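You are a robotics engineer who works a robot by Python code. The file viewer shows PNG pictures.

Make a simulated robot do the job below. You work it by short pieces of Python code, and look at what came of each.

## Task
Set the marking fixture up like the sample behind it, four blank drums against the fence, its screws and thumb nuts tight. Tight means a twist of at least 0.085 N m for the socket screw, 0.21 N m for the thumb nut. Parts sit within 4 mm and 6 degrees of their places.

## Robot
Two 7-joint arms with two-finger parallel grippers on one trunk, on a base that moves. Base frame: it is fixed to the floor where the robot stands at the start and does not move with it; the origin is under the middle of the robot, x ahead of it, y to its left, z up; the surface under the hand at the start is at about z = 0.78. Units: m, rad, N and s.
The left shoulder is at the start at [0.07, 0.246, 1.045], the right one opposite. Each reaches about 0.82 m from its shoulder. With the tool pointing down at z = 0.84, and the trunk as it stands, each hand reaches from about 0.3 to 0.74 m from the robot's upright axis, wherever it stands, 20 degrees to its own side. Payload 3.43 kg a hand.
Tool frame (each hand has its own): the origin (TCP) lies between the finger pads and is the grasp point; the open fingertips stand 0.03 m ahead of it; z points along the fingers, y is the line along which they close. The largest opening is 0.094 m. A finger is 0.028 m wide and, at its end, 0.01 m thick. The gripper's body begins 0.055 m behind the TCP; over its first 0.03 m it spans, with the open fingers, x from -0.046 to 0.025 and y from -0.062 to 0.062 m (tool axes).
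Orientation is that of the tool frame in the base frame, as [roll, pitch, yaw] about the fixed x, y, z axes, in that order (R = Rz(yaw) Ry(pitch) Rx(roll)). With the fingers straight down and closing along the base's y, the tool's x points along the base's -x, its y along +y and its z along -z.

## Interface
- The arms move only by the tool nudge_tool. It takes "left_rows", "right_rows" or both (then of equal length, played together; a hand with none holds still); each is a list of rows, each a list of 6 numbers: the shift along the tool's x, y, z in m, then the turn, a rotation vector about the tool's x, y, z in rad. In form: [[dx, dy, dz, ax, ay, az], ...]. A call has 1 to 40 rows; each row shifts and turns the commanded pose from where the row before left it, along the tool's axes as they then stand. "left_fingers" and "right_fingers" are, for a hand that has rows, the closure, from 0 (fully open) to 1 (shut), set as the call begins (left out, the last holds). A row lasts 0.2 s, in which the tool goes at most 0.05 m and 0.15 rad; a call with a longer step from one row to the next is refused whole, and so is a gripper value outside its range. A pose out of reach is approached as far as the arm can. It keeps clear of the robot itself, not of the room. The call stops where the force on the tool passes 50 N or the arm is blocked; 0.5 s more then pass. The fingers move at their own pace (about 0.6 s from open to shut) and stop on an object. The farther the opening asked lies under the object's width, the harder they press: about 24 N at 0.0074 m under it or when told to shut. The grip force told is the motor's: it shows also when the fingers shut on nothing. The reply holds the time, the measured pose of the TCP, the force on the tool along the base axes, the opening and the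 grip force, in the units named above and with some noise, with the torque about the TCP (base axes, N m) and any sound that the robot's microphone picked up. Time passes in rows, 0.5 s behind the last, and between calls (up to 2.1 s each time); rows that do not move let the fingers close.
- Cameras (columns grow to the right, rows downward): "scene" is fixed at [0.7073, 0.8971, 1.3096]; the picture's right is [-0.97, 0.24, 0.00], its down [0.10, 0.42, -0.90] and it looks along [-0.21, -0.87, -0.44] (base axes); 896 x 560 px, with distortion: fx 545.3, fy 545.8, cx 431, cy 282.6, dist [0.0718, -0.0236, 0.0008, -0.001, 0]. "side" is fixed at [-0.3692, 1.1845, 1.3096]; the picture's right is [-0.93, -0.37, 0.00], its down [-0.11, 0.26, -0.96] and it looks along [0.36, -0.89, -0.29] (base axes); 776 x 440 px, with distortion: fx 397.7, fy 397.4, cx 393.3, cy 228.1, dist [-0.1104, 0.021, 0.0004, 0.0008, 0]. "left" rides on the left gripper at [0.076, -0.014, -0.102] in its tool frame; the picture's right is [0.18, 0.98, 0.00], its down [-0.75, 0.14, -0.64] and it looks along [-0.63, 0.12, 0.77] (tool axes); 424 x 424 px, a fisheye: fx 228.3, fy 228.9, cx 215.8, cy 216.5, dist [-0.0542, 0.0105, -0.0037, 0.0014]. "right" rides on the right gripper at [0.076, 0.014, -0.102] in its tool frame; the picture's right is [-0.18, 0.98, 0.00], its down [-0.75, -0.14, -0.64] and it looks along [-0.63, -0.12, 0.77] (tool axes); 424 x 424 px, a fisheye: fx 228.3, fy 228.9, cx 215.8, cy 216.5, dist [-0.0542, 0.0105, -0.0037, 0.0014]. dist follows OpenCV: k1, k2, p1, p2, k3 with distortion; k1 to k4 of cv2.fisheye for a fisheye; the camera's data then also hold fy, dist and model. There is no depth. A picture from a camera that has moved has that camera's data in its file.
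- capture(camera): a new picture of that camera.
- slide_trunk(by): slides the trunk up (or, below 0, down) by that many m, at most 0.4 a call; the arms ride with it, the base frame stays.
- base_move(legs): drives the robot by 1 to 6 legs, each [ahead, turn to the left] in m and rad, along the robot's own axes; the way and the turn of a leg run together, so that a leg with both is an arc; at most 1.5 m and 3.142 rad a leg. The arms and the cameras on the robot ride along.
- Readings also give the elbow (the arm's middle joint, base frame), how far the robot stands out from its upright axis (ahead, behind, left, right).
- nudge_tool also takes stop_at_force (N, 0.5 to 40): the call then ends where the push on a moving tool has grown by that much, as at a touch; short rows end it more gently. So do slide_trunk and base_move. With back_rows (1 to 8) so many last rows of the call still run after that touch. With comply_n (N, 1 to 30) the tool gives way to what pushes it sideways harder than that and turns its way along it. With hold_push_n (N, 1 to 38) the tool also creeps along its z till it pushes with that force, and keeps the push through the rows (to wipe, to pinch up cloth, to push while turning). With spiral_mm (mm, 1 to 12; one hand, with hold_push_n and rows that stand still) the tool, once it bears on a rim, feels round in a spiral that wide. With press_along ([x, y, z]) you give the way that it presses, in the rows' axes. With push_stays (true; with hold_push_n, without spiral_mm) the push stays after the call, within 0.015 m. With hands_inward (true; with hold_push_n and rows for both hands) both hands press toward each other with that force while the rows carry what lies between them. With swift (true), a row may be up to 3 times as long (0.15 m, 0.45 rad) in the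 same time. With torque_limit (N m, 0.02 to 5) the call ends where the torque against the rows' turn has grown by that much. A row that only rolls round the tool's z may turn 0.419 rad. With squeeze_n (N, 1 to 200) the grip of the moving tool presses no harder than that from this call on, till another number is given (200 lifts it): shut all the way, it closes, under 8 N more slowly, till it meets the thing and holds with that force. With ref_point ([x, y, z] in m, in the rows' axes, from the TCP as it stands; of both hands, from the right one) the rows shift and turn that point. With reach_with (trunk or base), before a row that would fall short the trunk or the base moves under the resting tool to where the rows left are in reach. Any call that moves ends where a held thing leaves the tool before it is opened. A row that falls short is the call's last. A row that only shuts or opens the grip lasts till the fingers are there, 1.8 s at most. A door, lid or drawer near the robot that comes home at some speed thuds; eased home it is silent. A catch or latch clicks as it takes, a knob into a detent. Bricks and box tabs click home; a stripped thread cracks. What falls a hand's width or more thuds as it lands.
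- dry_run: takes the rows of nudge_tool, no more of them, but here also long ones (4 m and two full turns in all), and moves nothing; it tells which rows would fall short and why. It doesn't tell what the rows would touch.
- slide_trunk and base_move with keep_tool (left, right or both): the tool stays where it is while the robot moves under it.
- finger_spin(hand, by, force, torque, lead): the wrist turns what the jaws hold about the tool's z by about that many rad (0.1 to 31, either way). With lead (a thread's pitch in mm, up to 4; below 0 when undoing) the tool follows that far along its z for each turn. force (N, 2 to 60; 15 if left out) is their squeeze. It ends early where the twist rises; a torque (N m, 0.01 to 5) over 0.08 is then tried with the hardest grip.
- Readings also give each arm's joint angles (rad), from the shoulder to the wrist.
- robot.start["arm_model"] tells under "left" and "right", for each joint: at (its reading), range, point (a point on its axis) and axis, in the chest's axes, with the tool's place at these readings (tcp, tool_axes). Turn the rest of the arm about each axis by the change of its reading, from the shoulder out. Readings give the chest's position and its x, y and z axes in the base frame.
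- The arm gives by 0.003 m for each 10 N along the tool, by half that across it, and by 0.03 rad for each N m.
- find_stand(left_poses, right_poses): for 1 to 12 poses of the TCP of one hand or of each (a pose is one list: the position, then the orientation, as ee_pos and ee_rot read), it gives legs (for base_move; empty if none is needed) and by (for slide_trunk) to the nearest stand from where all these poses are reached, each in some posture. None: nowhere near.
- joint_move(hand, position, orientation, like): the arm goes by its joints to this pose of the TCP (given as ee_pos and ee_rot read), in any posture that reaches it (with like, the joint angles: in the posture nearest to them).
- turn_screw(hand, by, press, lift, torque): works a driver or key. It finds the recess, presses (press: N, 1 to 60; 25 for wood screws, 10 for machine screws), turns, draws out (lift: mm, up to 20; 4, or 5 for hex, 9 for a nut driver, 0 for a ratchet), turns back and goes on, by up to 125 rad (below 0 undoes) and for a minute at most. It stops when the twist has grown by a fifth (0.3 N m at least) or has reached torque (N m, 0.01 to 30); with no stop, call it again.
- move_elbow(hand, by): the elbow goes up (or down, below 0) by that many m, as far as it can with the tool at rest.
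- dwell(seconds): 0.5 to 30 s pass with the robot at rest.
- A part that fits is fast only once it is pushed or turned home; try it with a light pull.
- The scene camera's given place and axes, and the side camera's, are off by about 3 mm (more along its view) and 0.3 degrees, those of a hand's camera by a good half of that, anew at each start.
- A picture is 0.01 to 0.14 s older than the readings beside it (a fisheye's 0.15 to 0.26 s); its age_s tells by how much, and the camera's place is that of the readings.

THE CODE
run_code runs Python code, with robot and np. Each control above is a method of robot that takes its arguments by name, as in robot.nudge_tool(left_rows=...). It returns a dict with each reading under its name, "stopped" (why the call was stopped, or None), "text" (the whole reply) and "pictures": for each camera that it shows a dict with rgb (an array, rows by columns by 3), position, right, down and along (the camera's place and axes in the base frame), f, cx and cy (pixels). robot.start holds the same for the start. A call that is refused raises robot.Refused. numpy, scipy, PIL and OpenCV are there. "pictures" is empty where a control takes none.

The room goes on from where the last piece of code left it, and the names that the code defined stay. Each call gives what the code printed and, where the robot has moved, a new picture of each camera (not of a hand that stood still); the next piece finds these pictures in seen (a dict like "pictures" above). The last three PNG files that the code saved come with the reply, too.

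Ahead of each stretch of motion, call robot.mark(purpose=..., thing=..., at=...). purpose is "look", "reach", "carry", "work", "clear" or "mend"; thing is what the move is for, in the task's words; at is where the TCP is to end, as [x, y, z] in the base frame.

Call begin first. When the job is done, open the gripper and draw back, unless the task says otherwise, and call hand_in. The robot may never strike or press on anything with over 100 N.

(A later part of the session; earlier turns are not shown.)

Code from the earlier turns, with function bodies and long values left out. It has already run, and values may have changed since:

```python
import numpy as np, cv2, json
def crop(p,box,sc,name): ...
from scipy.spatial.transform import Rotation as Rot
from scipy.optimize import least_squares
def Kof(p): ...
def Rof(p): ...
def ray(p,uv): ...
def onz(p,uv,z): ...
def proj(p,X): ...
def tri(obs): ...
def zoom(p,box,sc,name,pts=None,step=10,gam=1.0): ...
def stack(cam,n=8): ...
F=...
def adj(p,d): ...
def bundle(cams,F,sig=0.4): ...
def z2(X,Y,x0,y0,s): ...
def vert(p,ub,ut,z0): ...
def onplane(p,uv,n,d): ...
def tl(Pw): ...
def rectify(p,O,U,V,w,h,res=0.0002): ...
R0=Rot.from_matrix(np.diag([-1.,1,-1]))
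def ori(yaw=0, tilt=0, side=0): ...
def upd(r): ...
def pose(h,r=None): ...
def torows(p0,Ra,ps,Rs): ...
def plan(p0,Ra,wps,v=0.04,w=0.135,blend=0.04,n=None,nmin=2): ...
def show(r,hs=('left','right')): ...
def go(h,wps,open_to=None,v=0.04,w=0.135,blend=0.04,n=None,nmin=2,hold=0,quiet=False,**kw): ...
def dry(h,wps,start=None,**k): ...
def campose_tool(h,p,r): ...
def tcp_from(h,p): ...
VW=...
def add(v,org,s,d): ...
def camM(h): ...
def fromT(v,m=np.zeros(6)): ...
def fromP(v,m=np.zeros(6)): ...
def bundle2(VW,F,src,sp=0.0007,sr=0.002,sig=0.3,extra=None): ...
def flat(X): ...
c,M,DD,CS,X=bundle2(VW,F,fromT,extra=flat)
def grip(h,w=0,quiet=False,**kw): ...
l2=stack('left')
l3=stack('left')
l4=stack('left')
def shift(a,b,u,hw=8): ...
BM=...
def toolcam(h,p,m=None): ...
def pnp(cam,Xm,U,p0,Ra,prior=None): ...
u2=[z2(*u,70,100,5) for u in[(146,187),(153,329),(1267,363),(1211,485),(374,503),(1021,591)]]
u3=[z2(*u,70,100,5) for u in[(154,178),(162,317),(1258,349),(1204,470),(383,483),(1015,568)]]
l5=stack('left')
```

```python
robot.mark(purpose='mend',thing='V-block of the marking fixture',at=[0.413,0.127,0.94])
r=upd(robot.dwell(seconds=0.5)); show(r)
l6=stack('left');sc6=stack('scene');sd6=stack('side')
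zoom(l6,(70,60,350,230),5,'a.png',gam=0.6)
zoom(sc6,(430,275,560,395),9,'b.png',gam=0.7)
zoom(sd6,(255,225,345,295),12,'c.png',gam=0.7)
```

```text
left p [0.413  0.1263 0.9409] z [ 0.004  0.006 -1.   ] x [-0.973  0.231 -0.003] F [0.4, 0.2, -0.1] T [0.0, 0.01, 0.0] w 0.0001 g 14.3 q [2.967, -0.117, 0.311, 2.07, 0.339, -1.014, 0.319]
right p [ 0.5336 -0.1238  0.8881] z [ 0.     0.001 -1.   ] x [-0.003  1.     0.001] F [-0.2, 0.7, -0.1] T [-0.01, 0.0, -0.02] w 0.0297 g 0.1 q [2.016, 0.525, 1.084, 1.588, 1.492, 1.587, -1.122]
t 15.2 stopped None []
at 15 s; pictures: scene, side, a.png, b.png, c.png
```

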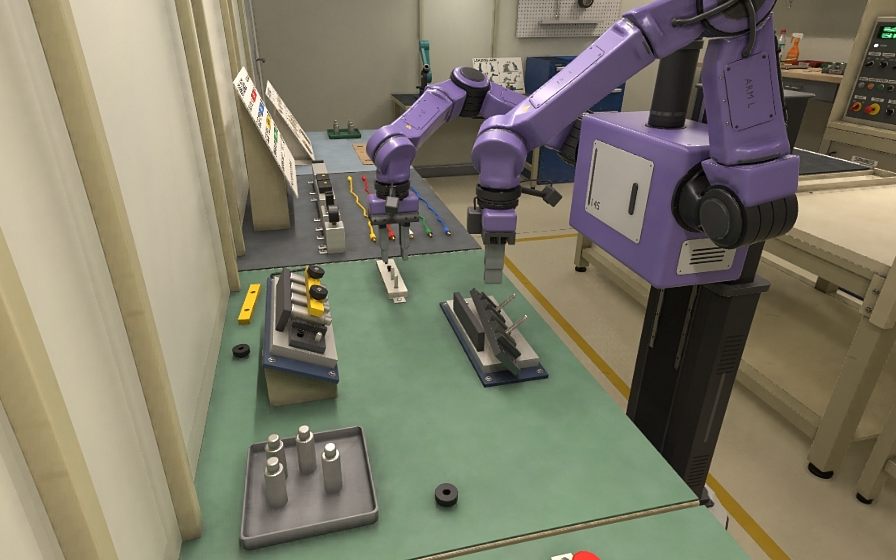

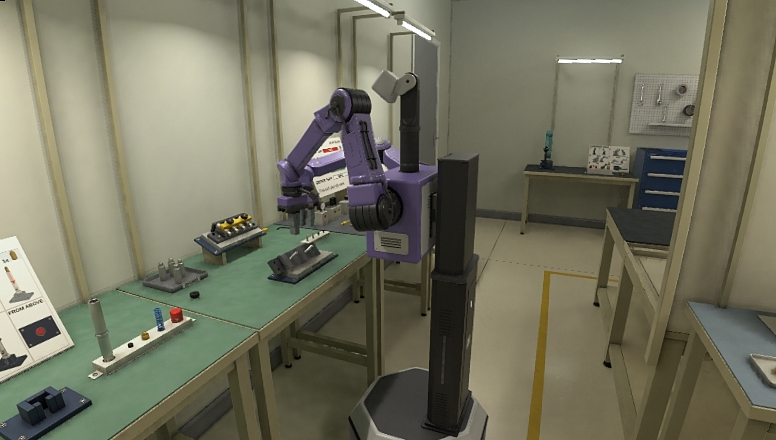

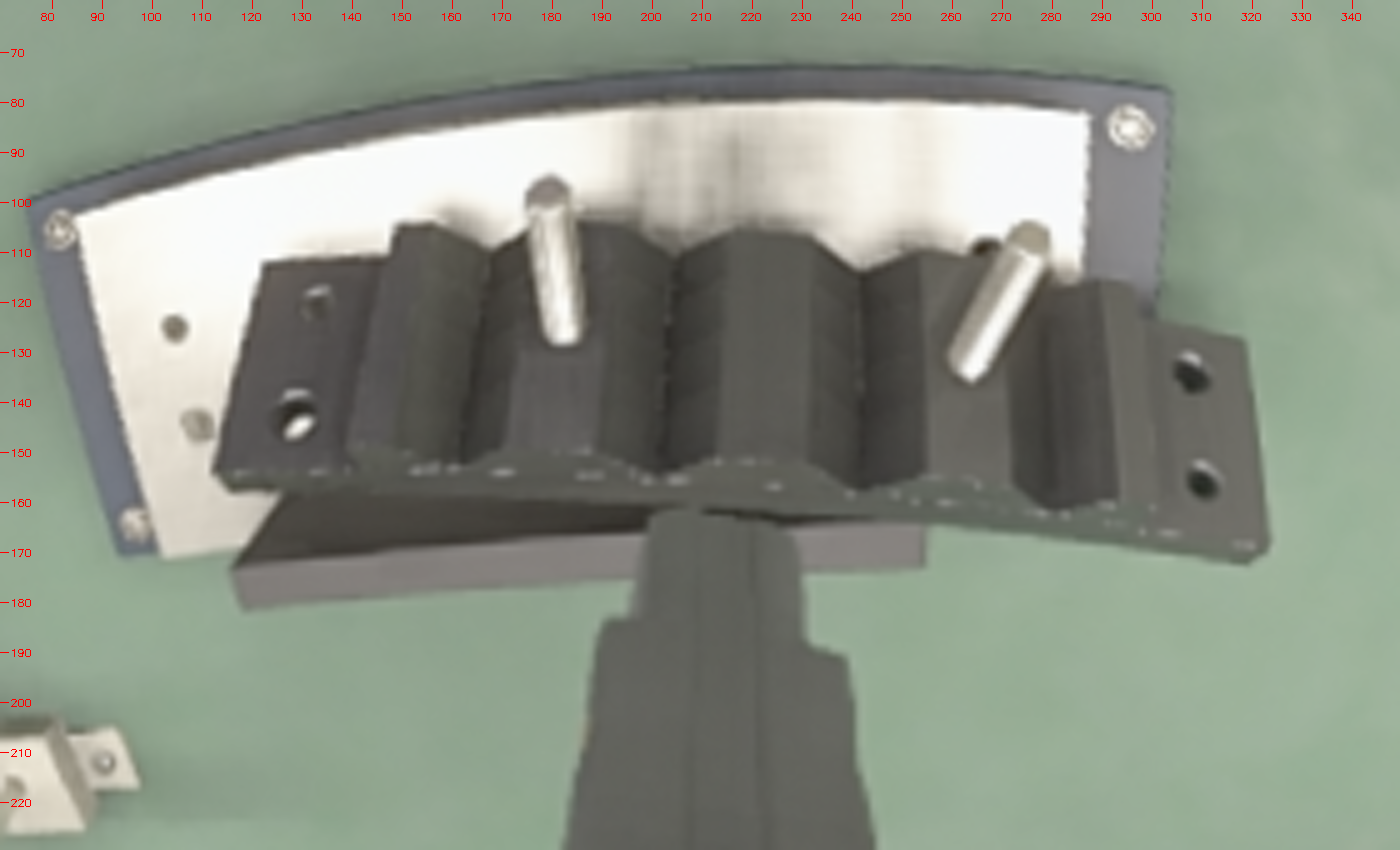

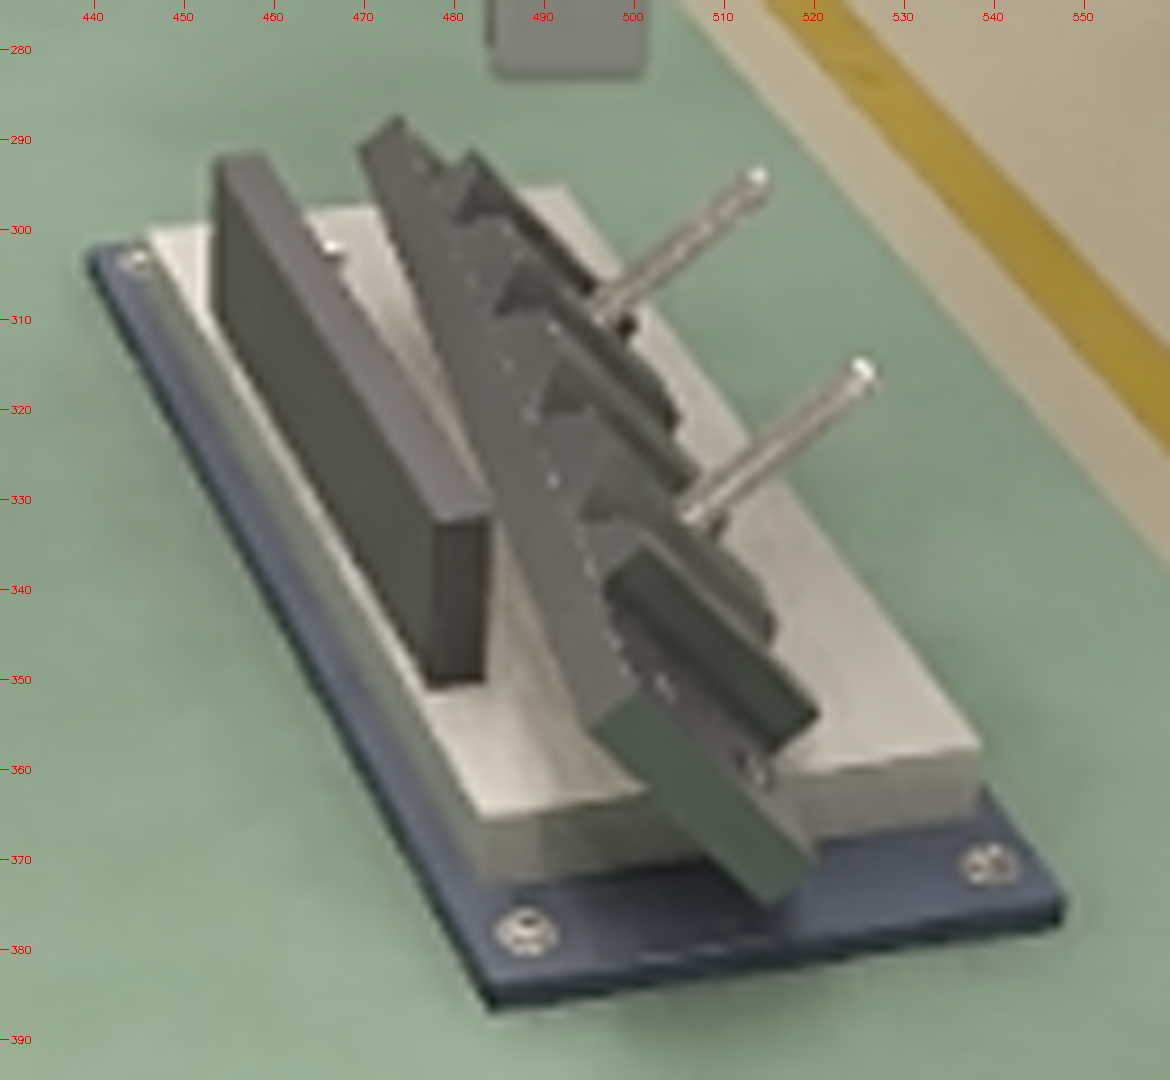

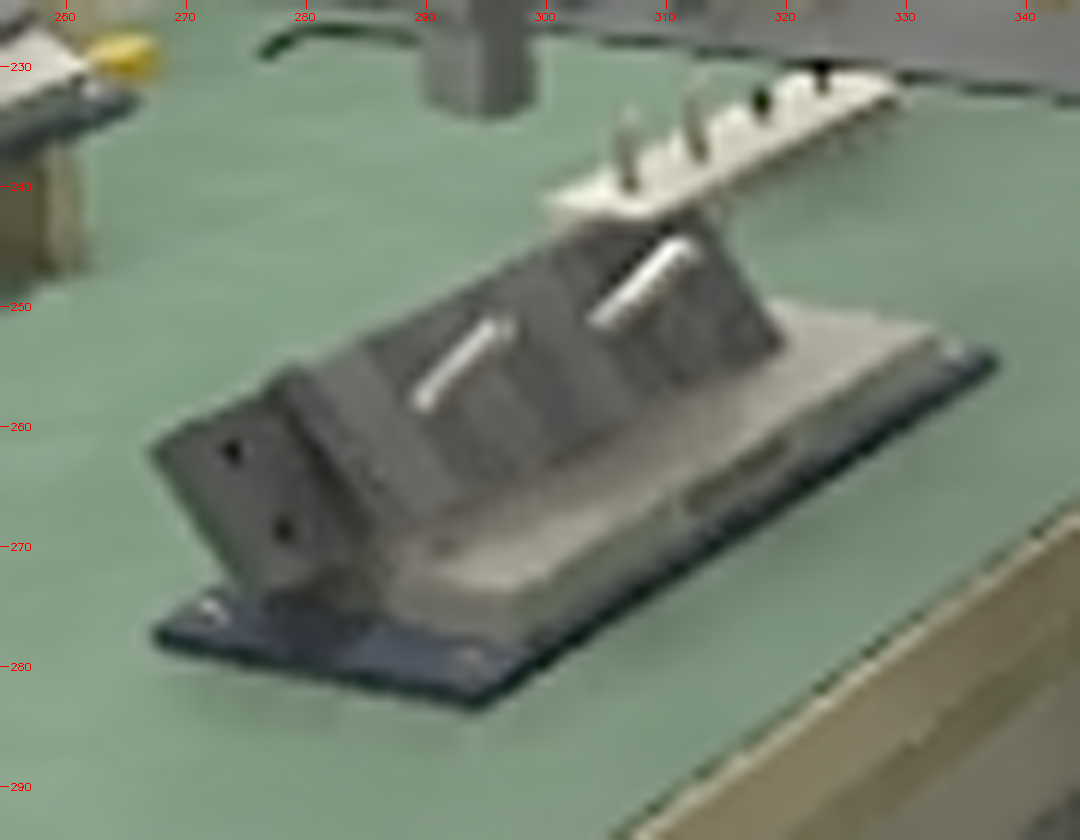

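```python
VW['l6']=dict(p=l6,cam='left',T=pose('left'))
add('l6',(70,60),5,dict(B1=(1130,128),B4=(134,523),H3=(175,327),H4=(197,425),Rk=(104,762),B3=(60,229)))
add('r1',(10,10),8,dict(B3=(260,808)))
F['B3']['r']=z2(385,136,90,70,4)
VW.pop('l2',None)
c,M,DD,CS,X=bundle2(VW,F,fromT,extra=flat,sr=0.004); print(c,M)
for k in DD: print(k,DD[k])
print({n:tuple(np.round(v,4).tolist()) for n,v in X.items()})
u=[z2(*u,70,60,5) for u in[(317,302),(295,414),(1191,372),(1203,481),(549,189),(1029,238)]]
pB,RB,_,e=pnp(CS['l6'],list(BM.values()),u,np.array([0.42,0.13,0.82]),Rot.from_euler('y',-45,degrees=True))
print(pB,RB.as_euler('yxz',degrees=True),e)
for nm,v in dict(S1=BM['S1'],S2=BM['S2'],lo_m=[-.026,-.1085,0],lo_p=[-.026,.1085,0],up_m=[.026,-.1085,0],up_p=[.026,.1085,0],h=[0,0,.05]).items(): print(nm,pB+RB.apply(v))
print(proj(CS['sc'],pB+RB.apply([BM['S1'],BM['S2']])),z2(758,177,430,275,9),z2(863,371,430,275,9))
```

```text
35.131050589518004 {'left': array([ 0.0035,  0.0003, -0.0018,  0.0011, -0.0021, -0.0059]), 'right': array([-0.0033, -0.0001,  0.0005, -0.0009, -0.0028,  0.0014])}
sc [ 0.0011 -0.0048 -0.0021  0.0057  0.0003 -0.0032]
sd [-0.0019 -0.001  -0.0004  0.003  -0.0027 -0.005 ]
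l [ 0.0002  0.0002  0.0004 -0.0006 -0.0034  0.0001]
r [ 0.0001 -0.0001 -0.0003  0.0005 -0.0004 -0.    ]
l1 [-0.0001  0.0002  0.     -0.0015  0.0004  0.012 ]
r1 [ 0.0001 -0.0001  0.0003 -0.0053 -0.001  -0.0026]
l6 [-0.0002  0.     -0.0002 -0.0004  0.0011  0.0008]
{'H1': (0.3904, 0.1849, 0.8029), 'H2': (0.4161, 0.1848, 0.803), 'H3': (0.3897, -0.0016, 0.8029), 'H4': (0.4156, -0.0016, 0.803), 'B1': (0.3592, 0.2208, 0.7876), 'B2': (0.4466, 0.2202, 0.7876), 'B4': (0.4469, -0.0381, 0.7876), 'V1': (0.3958, 0.296, 0.7906), 'V2': (0.3947, 0.3222, 0.7905), 'V3': (0.5814, 0.3051, 0.7905), 'V4': (0.58, 0.3311, 0.7905), 'S1': (0.4504, 0.3119, 0.8465), 'S2': (0.526, 0.3157, 0.8466), 'N1': (0.5743, 0.4292, 0.7935), 'Rk': (0.5328, -0.0872, 0.7831), 'SB1': (0.6894, 0.2211, 0.8396), 'SB2': (0.7686, 0.2239, 0.8784), 'SN1': (0.6945, 0.1295, 0.9318), 'SN2': (0.6942, 0.0529, 0.932), 'Y2': (0.8214, -0.1736, 0.7924), 'P1': (0.5324, -0.1212, 0.8213), 'P2': (0.5325, -0.1636, 0.8214), 'K1': (0.5325, -0.204, 0.805), 'K2': (0.5324, -0.2455, 0.805), 'B3': (0.359, -0.0376, 0.7878)}
[0.4145 0.1334 0.8226] [-47.5133  -0.0138  -7.1938] [ 0.3  0.3 -0.1 -0.4 -0.2  0.2 -0.3 -0.1 -0.4  0.4  0.6 -0.4]
S1 [0.3611 0.1019 0.8675]
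S2 [0.3706 0.1773 0.8675]
lo_m [0.3835 0.028  0.8034]
lo_p [0.4107 0.2433 0.8034]
up_m [0.4183 0.0236 0.8418]
up_p [0.4455 0.2389 0.8417]
h [0.3779 0.1381 0.8563]
[[514.1995 294.2449]
 [526.0766 315.5985]] (513.7222222222222, 294.1666666666667) (525.3888888888889, 315.72222222222223)
at 15 s; pictures: none, as the robot has not moved
```

```python
def tl_ori(yaw,tilt): return Rot.from_euler('z',yaw,degrees=True)*ori(0,tilt)
hp=pB+RB.apply([0,0,0.047]); print(hp)
for tilt in(47.5,38,30,20):
    R=tl_ori(-7.2,tilt); zt=R.apply([0,0,1]); g=hp-0.012*zt
    print(tilt,g); dry('left',[(g-0.05*zt,R),(g,R),(hp+[0.002,0,0.02],tl_ori(-4,0)),([0.403,0.092,0.862],ori(0))])
```

```text
[0.3801 0.1378 0.8543]
47.5 [0.3713 0.1389 0.8624]
17 left hand would fall short: row 5, 6, 7, 8 (row 5: joint 1, 4 at its end (1 is at the shoulder); short by 0.012 m and 0.105 rad; another posture of the arm reaches the last pose; with reach_with the robot looks for a place from which the rows are in reach)
38 [0.3728 0.1387 0.8638]
15 left hand would fall short: row 5, 6, 7 (row 5: joint 1, 4 at its end (1 is at the shoulder); short by 0.011 m and 0.087 rad; another posture of the arm reaches the last pose; with reach_with the robot looks for a place from which the rows are in reach)
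30 [0.3742 0.1385 0.8647]
12 left hand would fall short: row 5 (row 5: joint 1, 4 at its end (1 is at the shoulder); short by 0.014 m and 0.122 rad; another posture of the arm reaches the last pose; with reach_with the robot looks for a place from which the rows are in reach)
20 [0.376  0.1383 0.8656]
10 every row is in reach
at 15 s; pictures: scene, side
```

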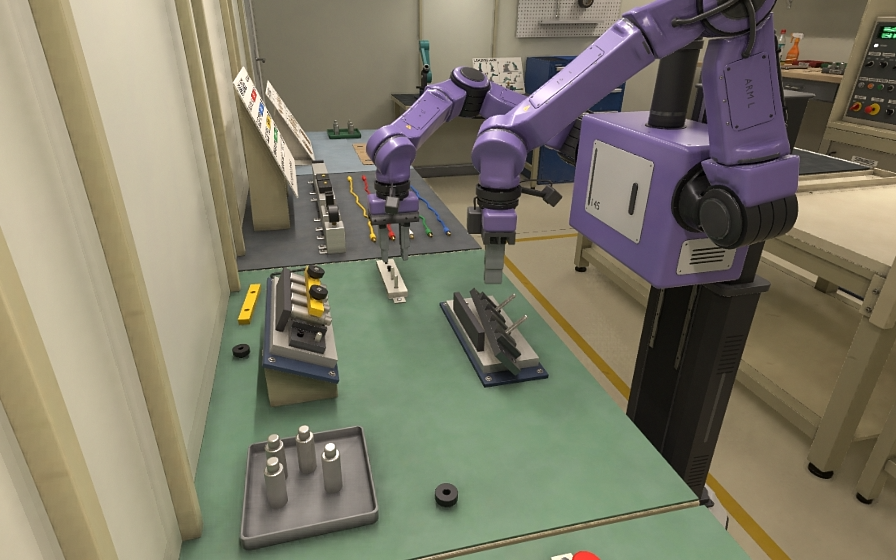

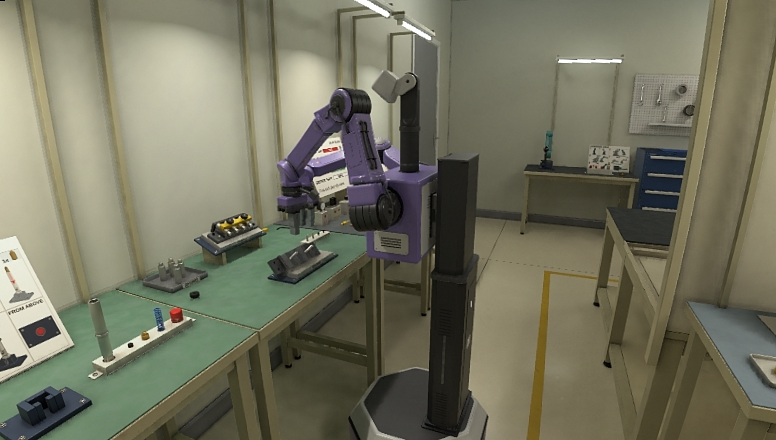

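```python
R=tl_ori(-7.2,20); zt=R.apply([0,0,1]); g=hp-0.015*zt+[0,0.0012,0]
robot.mark(purpose='mend',thing='V-block of the marking fixture',at=g.tolist())
r=go('left',[(g-0.045*zt,R)],open_to=0.094,v=0.025,w=0.1)
r=go('left',[(g,R)],v=0.01,stop_at_force=6)
l7=stack('left');zoom(l7,(60,90,360,260),4,'a.png',gam=0.7)
```

```text
left p [0.3638 0.1413 0.9103] z [ 0.321 -0.047 -0.946] x [-0.938  0.119 -0.324] F [0.9, -0.3, 0.1] T [0.01, 0.0, 0.0] w 0.0939 g 0.0 q [2.957, 0.433, 0.51, 2.505, -0.911, -0.73, 1.374]
t 17.5 stopped None ['left hand out of reach, approached as far as the arm can: row 6 (row 6: joint 1, 4 at its end (1 is at the shoulder); short by 0.003 m and 0.017 rad)', "left joints allow a turn about the tool's z of: [4.887, -1.571]"]
left p [0.3755 0.1396 0.867 ] z [ 0.346 -0.04  -0.937] x [-0.93   0.119 -0.349] F [0.1, -0.6, 0.0] T [0.01, 0.01, -0.01] w 0.0939 g 0.1 q [2.779, 0.386, 0.504, 2.492, -1.272, -0.658, 1.644]
t 19.8 stopped None ["left joints allow a turn about the tool's z of: [4.712, -1.745]"]
at 20 s; pictures: scene, left, side, a.png
```

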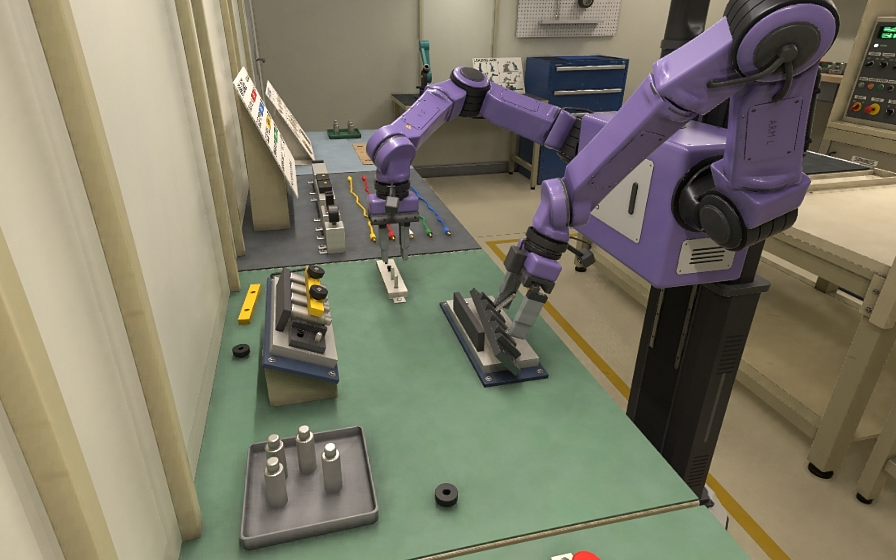

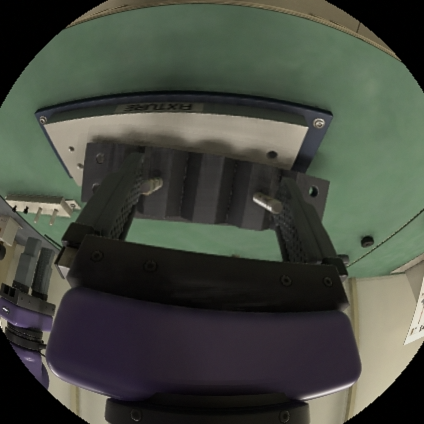

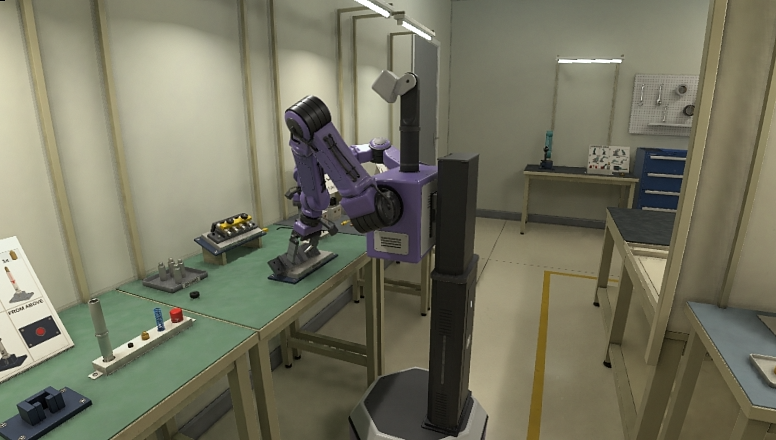

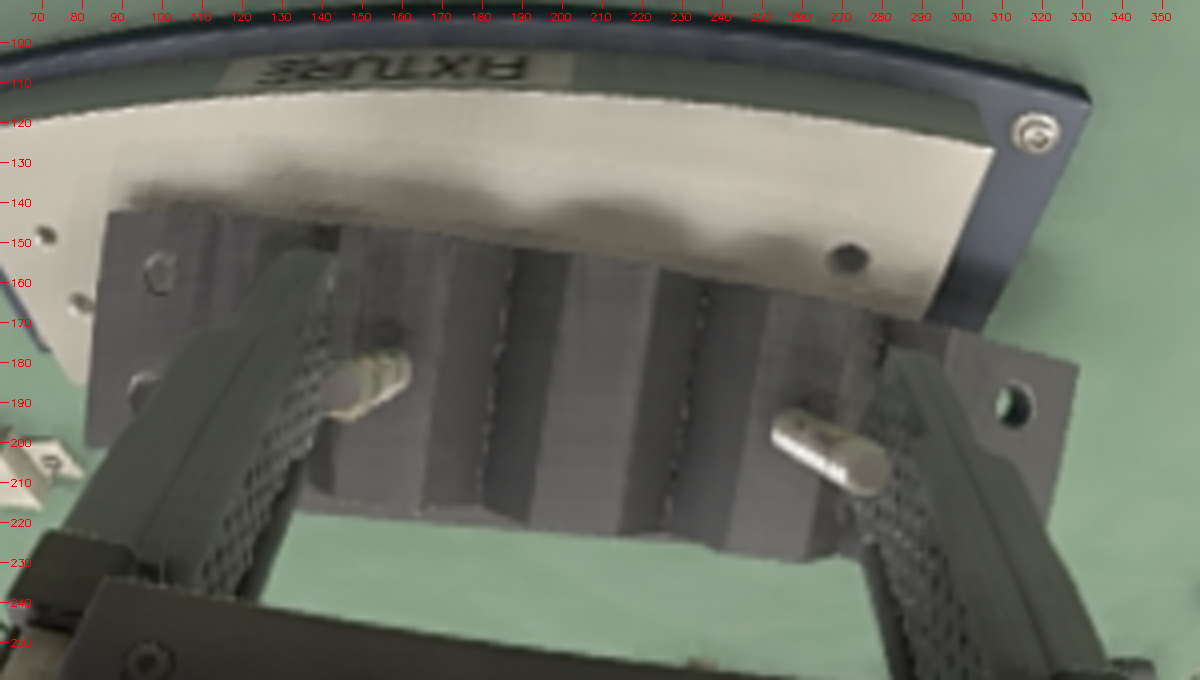

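```python
r=grip('left',0)
def hw(h,yaw,tilt): 
    R=tl_ori(yaw,tilt); return (np.array(h)-0.015*R.apply([0,0,1]),R)
r=go('left',[hw([0.381,0.139,0.866],-7.2,10),hw([0.386,0.138,0.866],-6,-3),hw([0.398,0.135,0.852],-3,0)],v=0.004,w=0.05,blend=0.005)
l8=stack('left');zoom(l8,(60,70,360,240),4,'a.png',gam=0.7)
```

```text
left p [0.3739 0.1408 0.8656] z [ 0.338 -0.038 -0.94 ] x [-0.934  0.112 -0.34 ] F [-5.2, -0.3, -0.3] T [-0.26, 0.05, 0.22] w 0.0835 g 24.1 q [2.777, 0.384, 0.503, 2.491, -1.264, -0.656, 1.641]
t 21.0 stopped None ["left joints allow a turn about the tool's z of: [4.712, -1.745]"]
left p [0.3959 0.1345 0.8768] z [ 0.003  0.002 -1.   ] x [-0.998  0.065 -0.003] F [-8.9, 4.4, 16.0] T [-0.07, 0.14, -0.05] w 0.0834 g 23.9 q [2.559, 0.456, 0.618, 2.166, -0.62, -1.063, 1.258]
t 24.4 stopped None ["left joints allow a turn about the tool's z of: [5.411, -2.793]"]
at 24 s; pictures: scene, left, side, a.png
```

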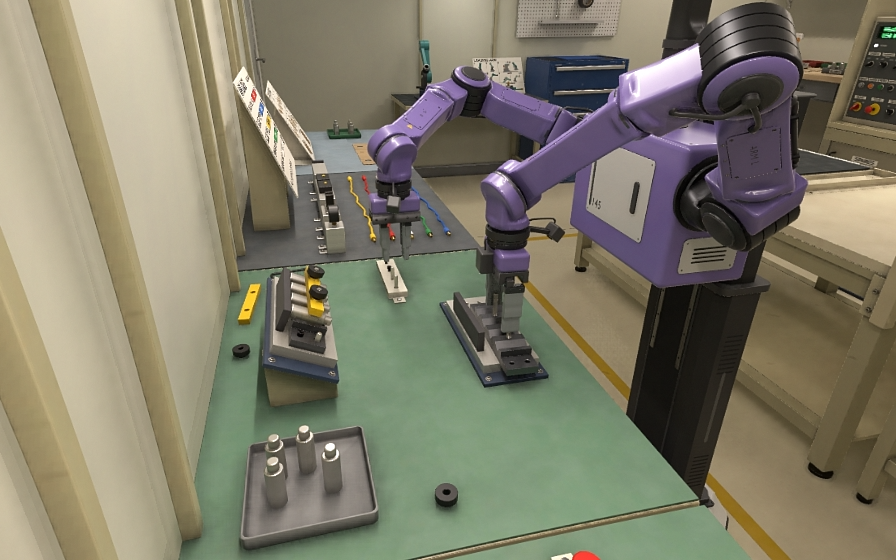

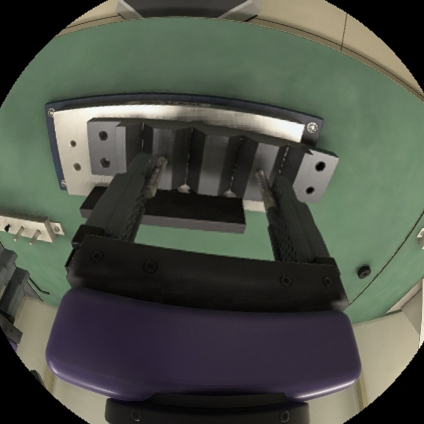

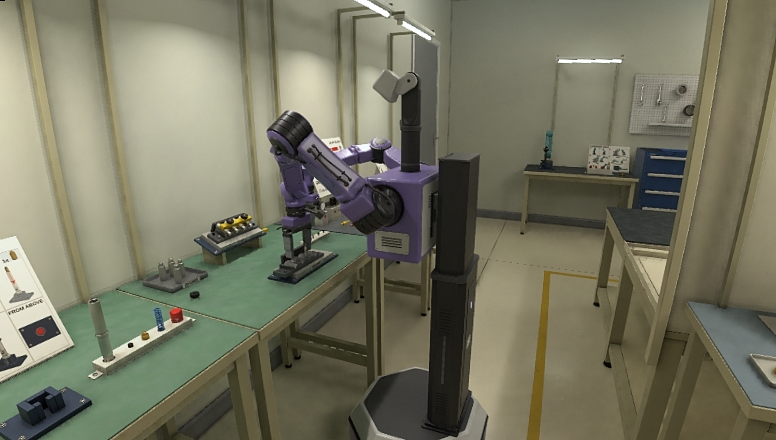

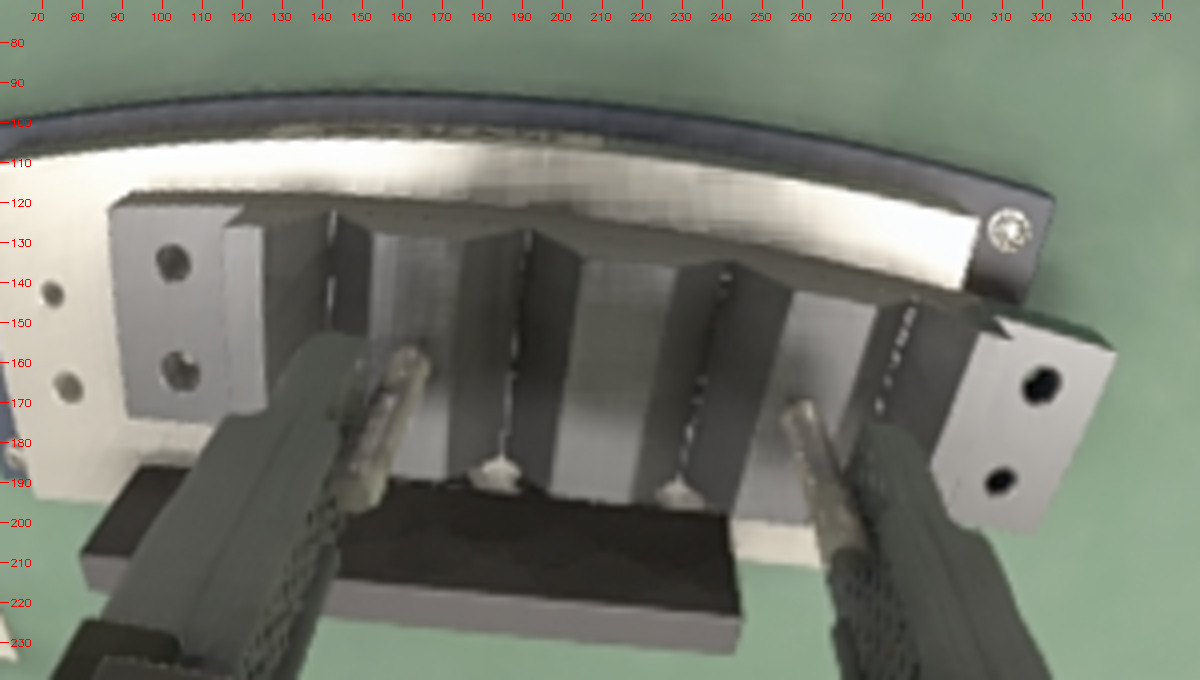

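```python
from scipy.ndimage import map_coordinates
def seg(a,b,n=None,m=0.003):
    a=np.array(a,float);b=np.array(b,float);L=np.linalg.norm(b-a);n=n or max(3,int(L/0.003))
    t=np.linspace(m/L,1-m/L,n);return a+(b-a)*t[:,None],np.tile((b-a)/L,(n,1))
def circ(c,r,n=16,a0=0,a1=2*np.pi):
    t=np.linspace(a0,a1,n,endpoint=False);return np.array(c)+r*np.c_[np.cos(t),np.sin(t),0*t],np.c_[-np.sin(t),np.cos(t),0*t]
def cat(l): return np.vstack([a for a,b in l]),np.vstack([b for a,b in l])
def findedges(cam,Xs,Ts,w=2.5,thr=4):
    u=proj(cam,Xs).reshape(-1,2);t=proj(cam,Xs+Ts*1e-4).reshape(-1,2)-u;t/=np.linalg.norm(t,axis=1)[:,None];n=np.c_[-t[:,1],t[:,0]]
    s=np.arange(-w-.5,w+.51,0.1);pts=u[:,None]+s[None,:,None]*n[:,None]
    im=cam['rgb'].astype(np.float32)
    v=np.stack([map_coordinates(im[...,k],[pts[...,1],pts[...,0]],order=3,mode='nearest') for k in range(3)],-1)
    g=np.linalg.norm(v[:,10:]-v[:,:-10],axis=-1);s2=s[5:-5];i=g.argmax(1)
    ok=(g.max(1)>thr)&(i>0)&(i<len(s2)-1)
    return u+s2[i][:,None]*n,n,ok
def overlay(cam,Xs,box,sc,name,gam=0.7): zoom(cam,box,sc,name,pts=proj(cam,Xs),gam=gam)
PC=np.array([0.4029,0.0916,0.803]); PY=np.deg2rad(-0.17)
def W(v,c=None,yaw=None):
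    return (PC if c is None else c)+Rot.from_euler('z',PY if yaw is None else yaw).apply(v)
BP={'B1':[-.0437,.1293,-.0154],'B2':[.0437,.1293,-.0154],'B3':[-.0437,-.1293,-.0154],'B4':[.0437,-.1293,-.0154],'H1':[-.013,.093,0],'H2':[.013,.093,0],'H3':[-.013,-.093,0],'H4':[.013,-.093,0]}
for k in BP: print(k,(W(BP[k])-X[k])*1000)
def fitcam(cam,Xs,U,sp=0.003,sr=0.01):
    f=lambda d:np.r_[((proj(adj(cam,d),Xs)-U)/0.3).ravel(),d[:3]/sp,d[3:]/sr]
    s=least_squares(f,np.zeros(6),x_scale=0.003);return adj(cam,s.x),s.x,np.round(s.fun[:-6]*0.3,1)
def hcam(h,p,r=None): return fromT(dict(p=p,cam=h,T=pose(h,r)),M[h])
c8=hcam('left',l8)
zoom(c8,(35,90,135,200),9,'a.png',pts=proj(c8,W(list(BP.values()))),gam=0.9)
zoom(c8,(260,100,360,210),9,'b.png',pts=proj(c8,W(list(BP.values()))),gam=0.9)
```

```text
B1 [ 0.4291  0.1843 -0.0028]
B2 [ 0.3339  0.6055 -0.0133]
B3 [-0.2211  0.0082 -0.2365]
B4 [-0.6501  0.2422  0.0204]
H1 [-0.1821 -0.2568  0.1161]
H2 [ 0.0346 -0.2796  0.0349]
H3 [-0.0882  0.2429  0.0945]
H4 [-0.0138  0.1317  0.0288]
at 24 s; pictures: a.png, b.png
```

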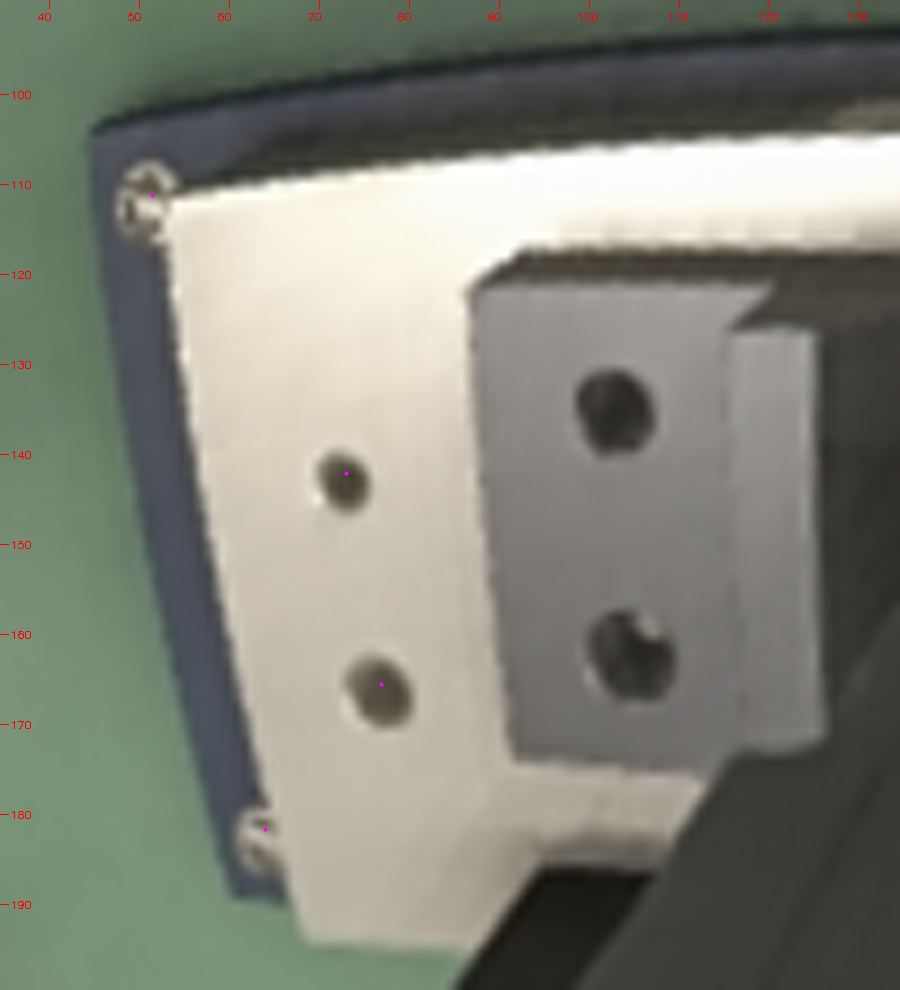

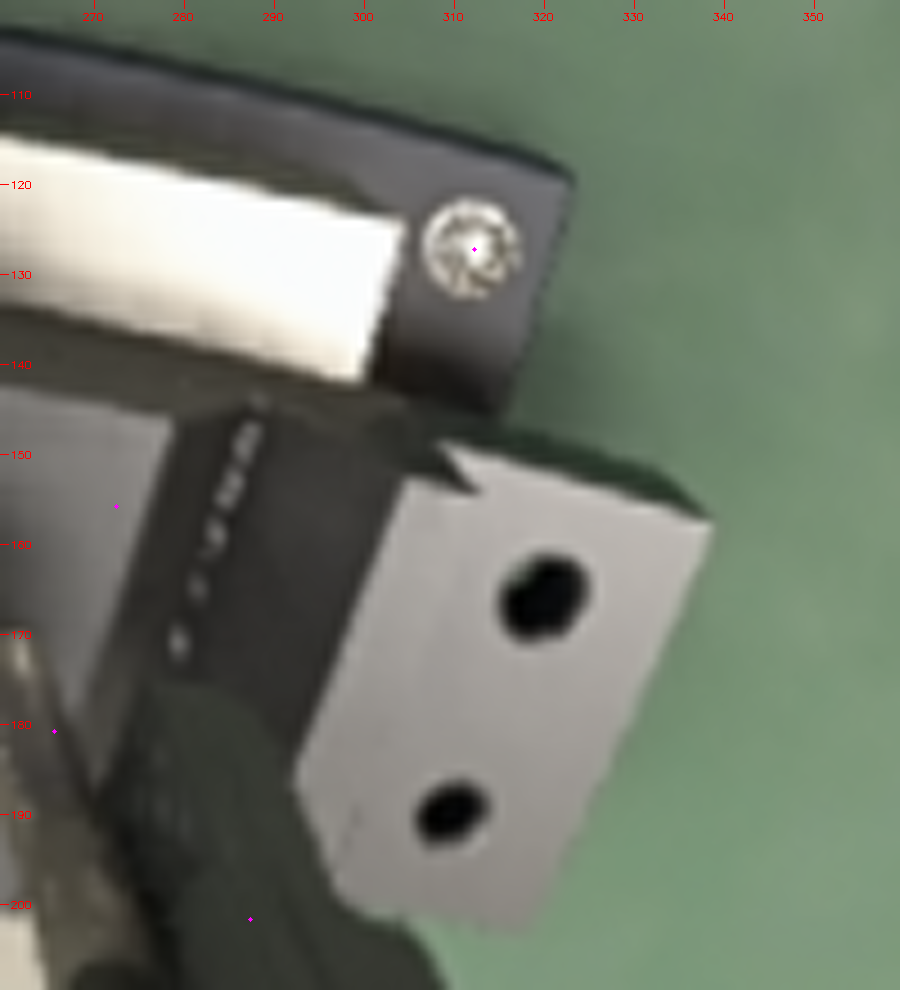

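```python
BP.update(C3=[-.048,-.113,0],C4=[.048,-.113,0],C1=[-.048,.113,0],C2=[.048,.113,0])
A=lambda x,y:z2(x,y,35,90,9);B=lambda x,y:z2(x,y,260,100,9)
obs=dict(H3=A(341,484),H4=A(377,694),B3=A(148,204),B1=B(471,249),C3=A(163,205),C4=A(305,944),C1=B(405,222))
c8f,d,e=fitcam(c8,W([BP[k] for k in obs]),np.array(list(obs.values())));print(d,e)
ub=[A(614,413),A(631,657),B(544,599),B(452,813)]
Xb=onz(c8f,ub,0.8135);print(Xb)
def blockpose(Xb):
    c=Xb.mean(0);v=Xb[2]+Xb[3]-Xb[0]-Xb[1];return c,np.degrees(np.arctan2(-v[0],v[1])),np.linalg.norm(v)/2
print(blockpose(Xb))
print(onz(c8f,[A(466,288),A(514,763),B(714,523),B(530,933)],0.8135))
a=pnp(c8f,list(BM.values())[:4],ub,np.array([.396,.135,.803]),Rot.identity(),prior=[.01,.01,.01,.1,.1,.1]);print(a[0],a[2],a[3])
```

```text
[-0.0001 -0.0002 -0.0011  0.003   0.0005 -0.0042] [-0.   0.1  0.1  0.4 -0.4  0.3  0.6  0.1  0.1 -0.9  0.4 -0.  -0.7 -0. ]
[[0.3786 0.0398 0.8135]
 [0.4045 0.0387 0.8135]
 [0.3865 0.2269 0.8135]
 [0.4124 0.2256 0.8135]]
(array([0.3955, 0.1327, 0.8135]), np.float64(-2.4096472704320173), np.float64(0.18716057771352063))
[[0.3653 0.0245 0.8135]
 [0.4172 0.0225 0.8135]
 [0.3742 0.2431 0.8135]
 [0.4259 0.2412 0.8135]]
[0.3949 0.1327 0.804 ] [-0.0004  0.0103 -0.0424] [-0.1 -0.1  0.1  0.1  0.  -0.  -0.   0. ]
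at 24 s; pictures: none, as the robot has not moved
```

```python
def rel(h,steps,v=0.01,w=0.08,open_to=None,hold=0,quiet=False,n=None,nmin=1,blend=0.01,**kw):
    # steps: list of (dxyz, dyaw_deg or rotvec) in the base frame, cumulative, applied to the commanded pose
    p,R=pose(h);wps=[];q,Q=p.copy(),R
    for d,a in steps:
        q=q+np.array(d,float);Q=(Rot.from_euler('z',a,degrees=True) if np.isscalar(a) else Rot.from_rotvec(a))*Q;wps.append((q,Q))
    return go(h,wps,open_to=open_to,v=v,w=w,hold=hold,quiet=quiet,n=n,nmin=nmin,blend=blend,**kw)
robot.mark(purpose='carry',thing='V-block of the marking fixture',at=[0.403,0.093,0.877])
r=rel('left',[([-0.002,0,0.010],0),([0.0055,-0.039,0.001],2.3)],v=0.007,blend=0.004)
l9=stack('left');c9=hcam('left',l9)
zoom(c9,(50,90,150,200),9,'a.png',pts=proj(c9,W(list(BP.values()))),gam=0.9)
zoom(c9,(270,110,370,220),9,'b.png',pts=proj(c9,W(list(BP.values()))),gam=0.9)
```

```text
left p [0.403  0.0956 0.876 ] z [ 0.006 -0.001 -1.   ] x [-1.     0.022 -0.006] F [-0.3, 0.7, -11.6] T [-0.1, -0.1, 0.0] w 0.0834 g 24.2 q [2.525, 0.34, 0.691, 2.1, -0.559, -1.045, 1.337]
t 26.6 stopped None ["left joints allow a turn about the tool's z of: [5.585, -2.618]"]
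at 27 s; pictures: scene, left, side, a.png, b.png
```

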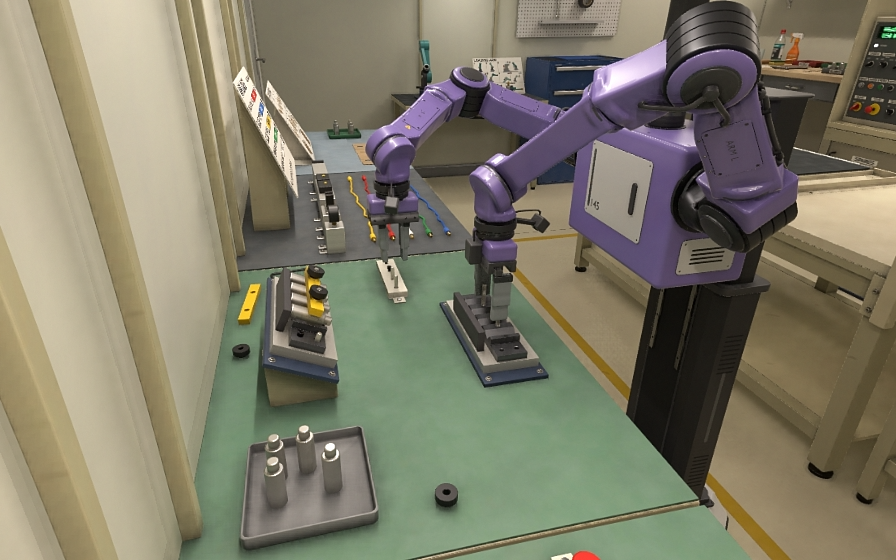

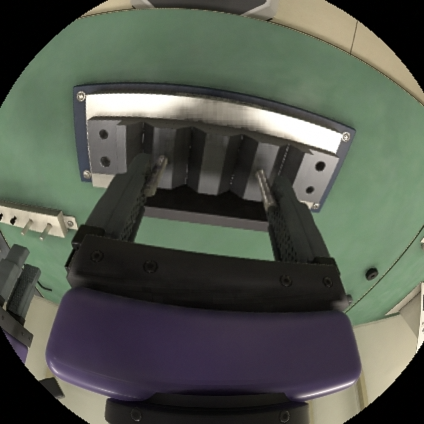

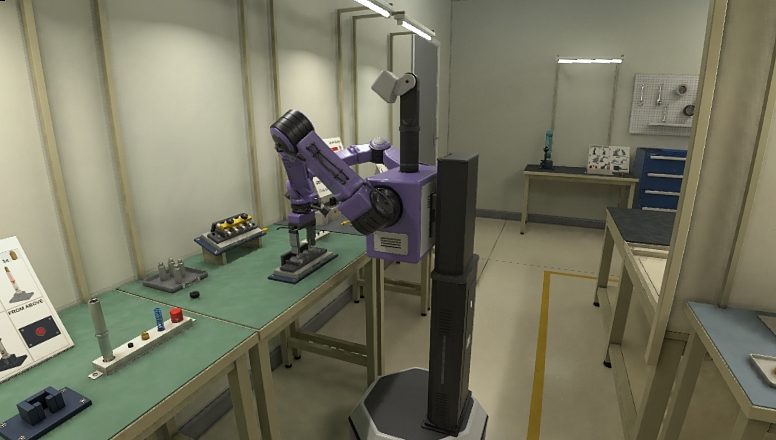

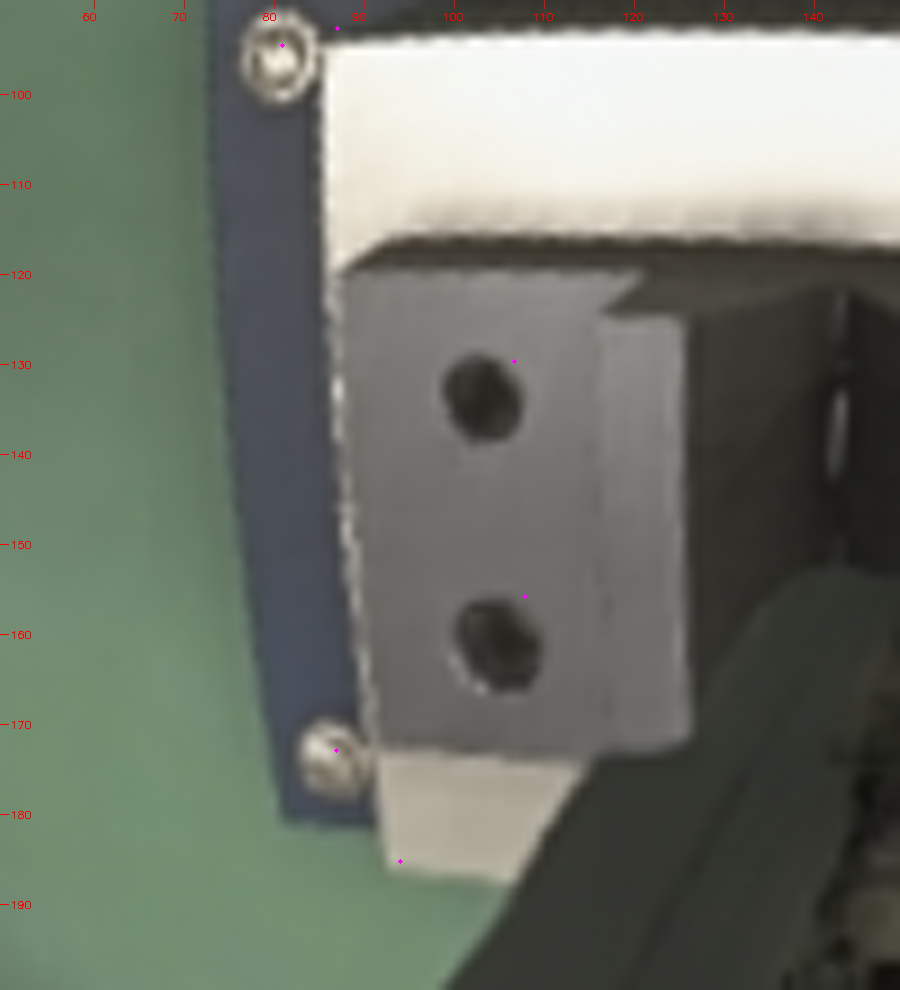

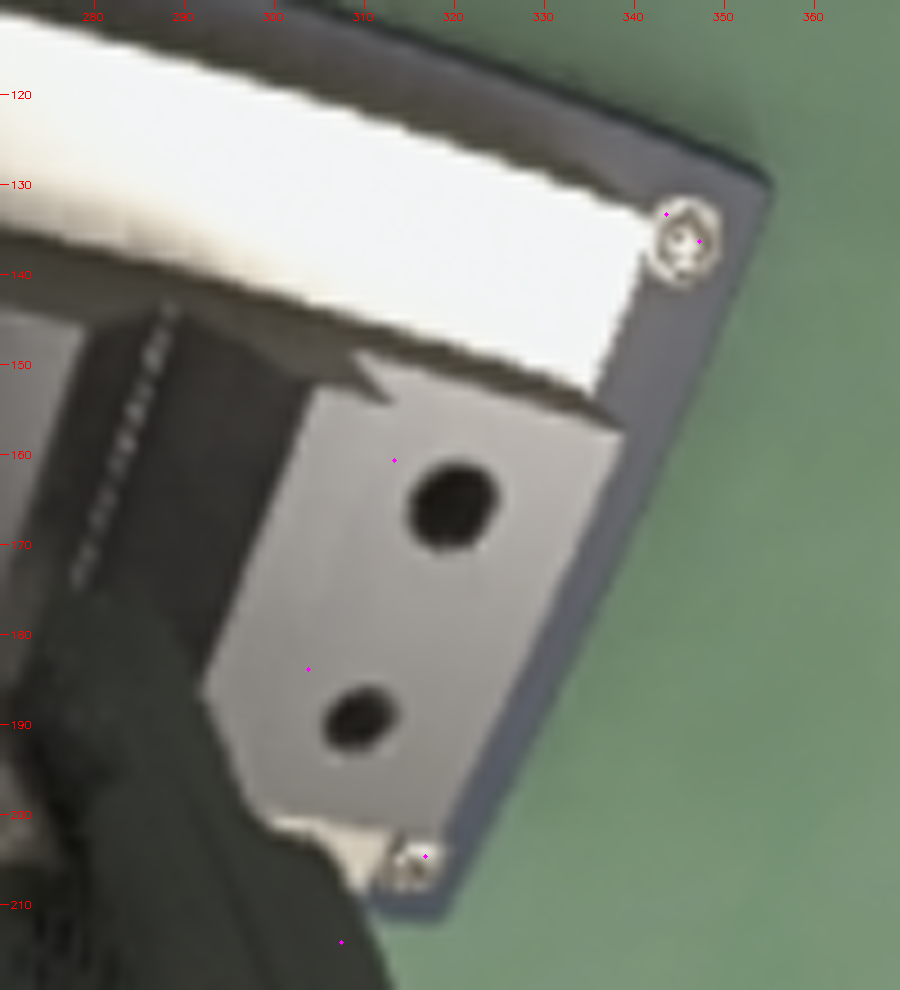

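```python
A=lambda x,y:z2(x,y,50,90,9);B=lambda x,y:z2(x,y,270,110,9)
def jointfit(cam,obsP,obsB,FH=0.011):
    # obsP plate feats, obsB block feats; free: camera, block x,y,yaw, flange height, block half length/width
    def mod(x):
        fh,hl,hw_=FH+x[9],0.1085+x[10],0.026+x[11]
        m={'V2':[-.013,-.093,fh],'V1':[.013,-.093,fh],'V4':[-.013,.093,fh],'V3':[.013,.093,fh],'c2':[-hw_,-hl,fh],'c1':[hw_,-hl,fh],'c4':[-hw_,hl,fh],'c3':[hw_,hl,fh],'b2':[-hw_,-hl,0],'b4':[-hw_,hl,0],'b1':[hw_,-hl,0],'b3':[hw_,hl,0]}
        return W([m[k] for k in obsB],PC+[x[6],x[7],0],PY+x[8])
    def f(x):
        c=adj(cam,x[:6]);Pp=np.array([BP[k] for k in obsP],float)
        for i,k in enumerate(obsP):
            if k[0]=='B': Pp[i,2]+=x[12]
        return np.r_[((proj(c,W(Pp))-np.array(list(obsP.values())))/0.3).ravel(),((proj(c,mod(x))-np.array(list(obsB.values())))/0.25).ravel(),x[:3]/0.002,x[3:6]/0.008,x[9:13]/0.0006]
    s=least_squares(f,np.zeros(13),x_scale=0.002);cov=np.linalg.inv(s.jac.T@s.jac)
    print('block dx,dy mm',s.x[6:8]*1000,'yaw deg',np.degrees(s.x[8]),'sd',np.sqrt(np.diag(cov))[6:9]*[1000,1000,57.3],'dims',s.x[9:]*1000,'cam',s.x[:6]);print(np.round(s.fun[:-10]*.3,1))
    return s.x,adj(cam,s.x[:6])
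x9,c9f=jointfit(c9,dict(B3=A(279,56),B4=A(333,759),C4=A(388,871),C3=A(321,42),B1=B(684,240),B2=B(414,862),C1=B(657,218)),
 dict(V2=A(483,398),V1=A(497,646),c2=A(340,272),c1=A(376,746),V4=B(453,506),V3=B(360,719),c4=B(625,433),c3=B(437,838),b2=A(392,237),b4=B(590,394)))
```

```text
block dx,dy mm [-1.7427  3.3091] yaw deg 0.13308758467066495 sd [0.1777 0.1793 0.071 ] dims [-0.6837  0.4061 -0.3391 -1.1527] cam [-0.0001  0.0014 -0.0004  0.0001  0.005  -0.0015]
[-0.4 -0.  -0.3 -0.2  0.1  0.3  0.2 -0.1  0.2  0.2  0.1 -0.3 -0.1  0.1  0.3 -0.1  0.5 -0.3 -0.4 -0.1  0.5 -0.3  0.1 -0.   0.2  0.4  0.1  0.1  0.3  0.6 -0.6
  0.3 -1.  -0.7]
at 27 s; pictures: none, as the robot has not moved
```

```python
r=rel('left',[([0.0019,-0.0033,0],-0.1)],n=2)
l10=stack('left');c10=hcam('left',l10)
zoom(c10,(50,85,150,195),9,'a.png',gam=0.9)
zoom(c10,(270,110,370,220),9,'b.png',gam=0.9)
```

```text
left p [0.4063 0.0922 0.8774] z [ 0.004 -0.    -1.   ] x [-1.     0.02  -0.004] F [0.5, 1.1, -11.6] T [0.07, 0.1, 0.08] w 0.0834 g 23.8 q [2.519, 0.332, 0.695, 2.086, -0.55, -1.051, 1.335]
t 27.4 stopped None ["left joints allow a turn about the tool's z of: [5.585, -2.618]"]
at 27 s; pictures: scene, side, a.png, b.png
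```

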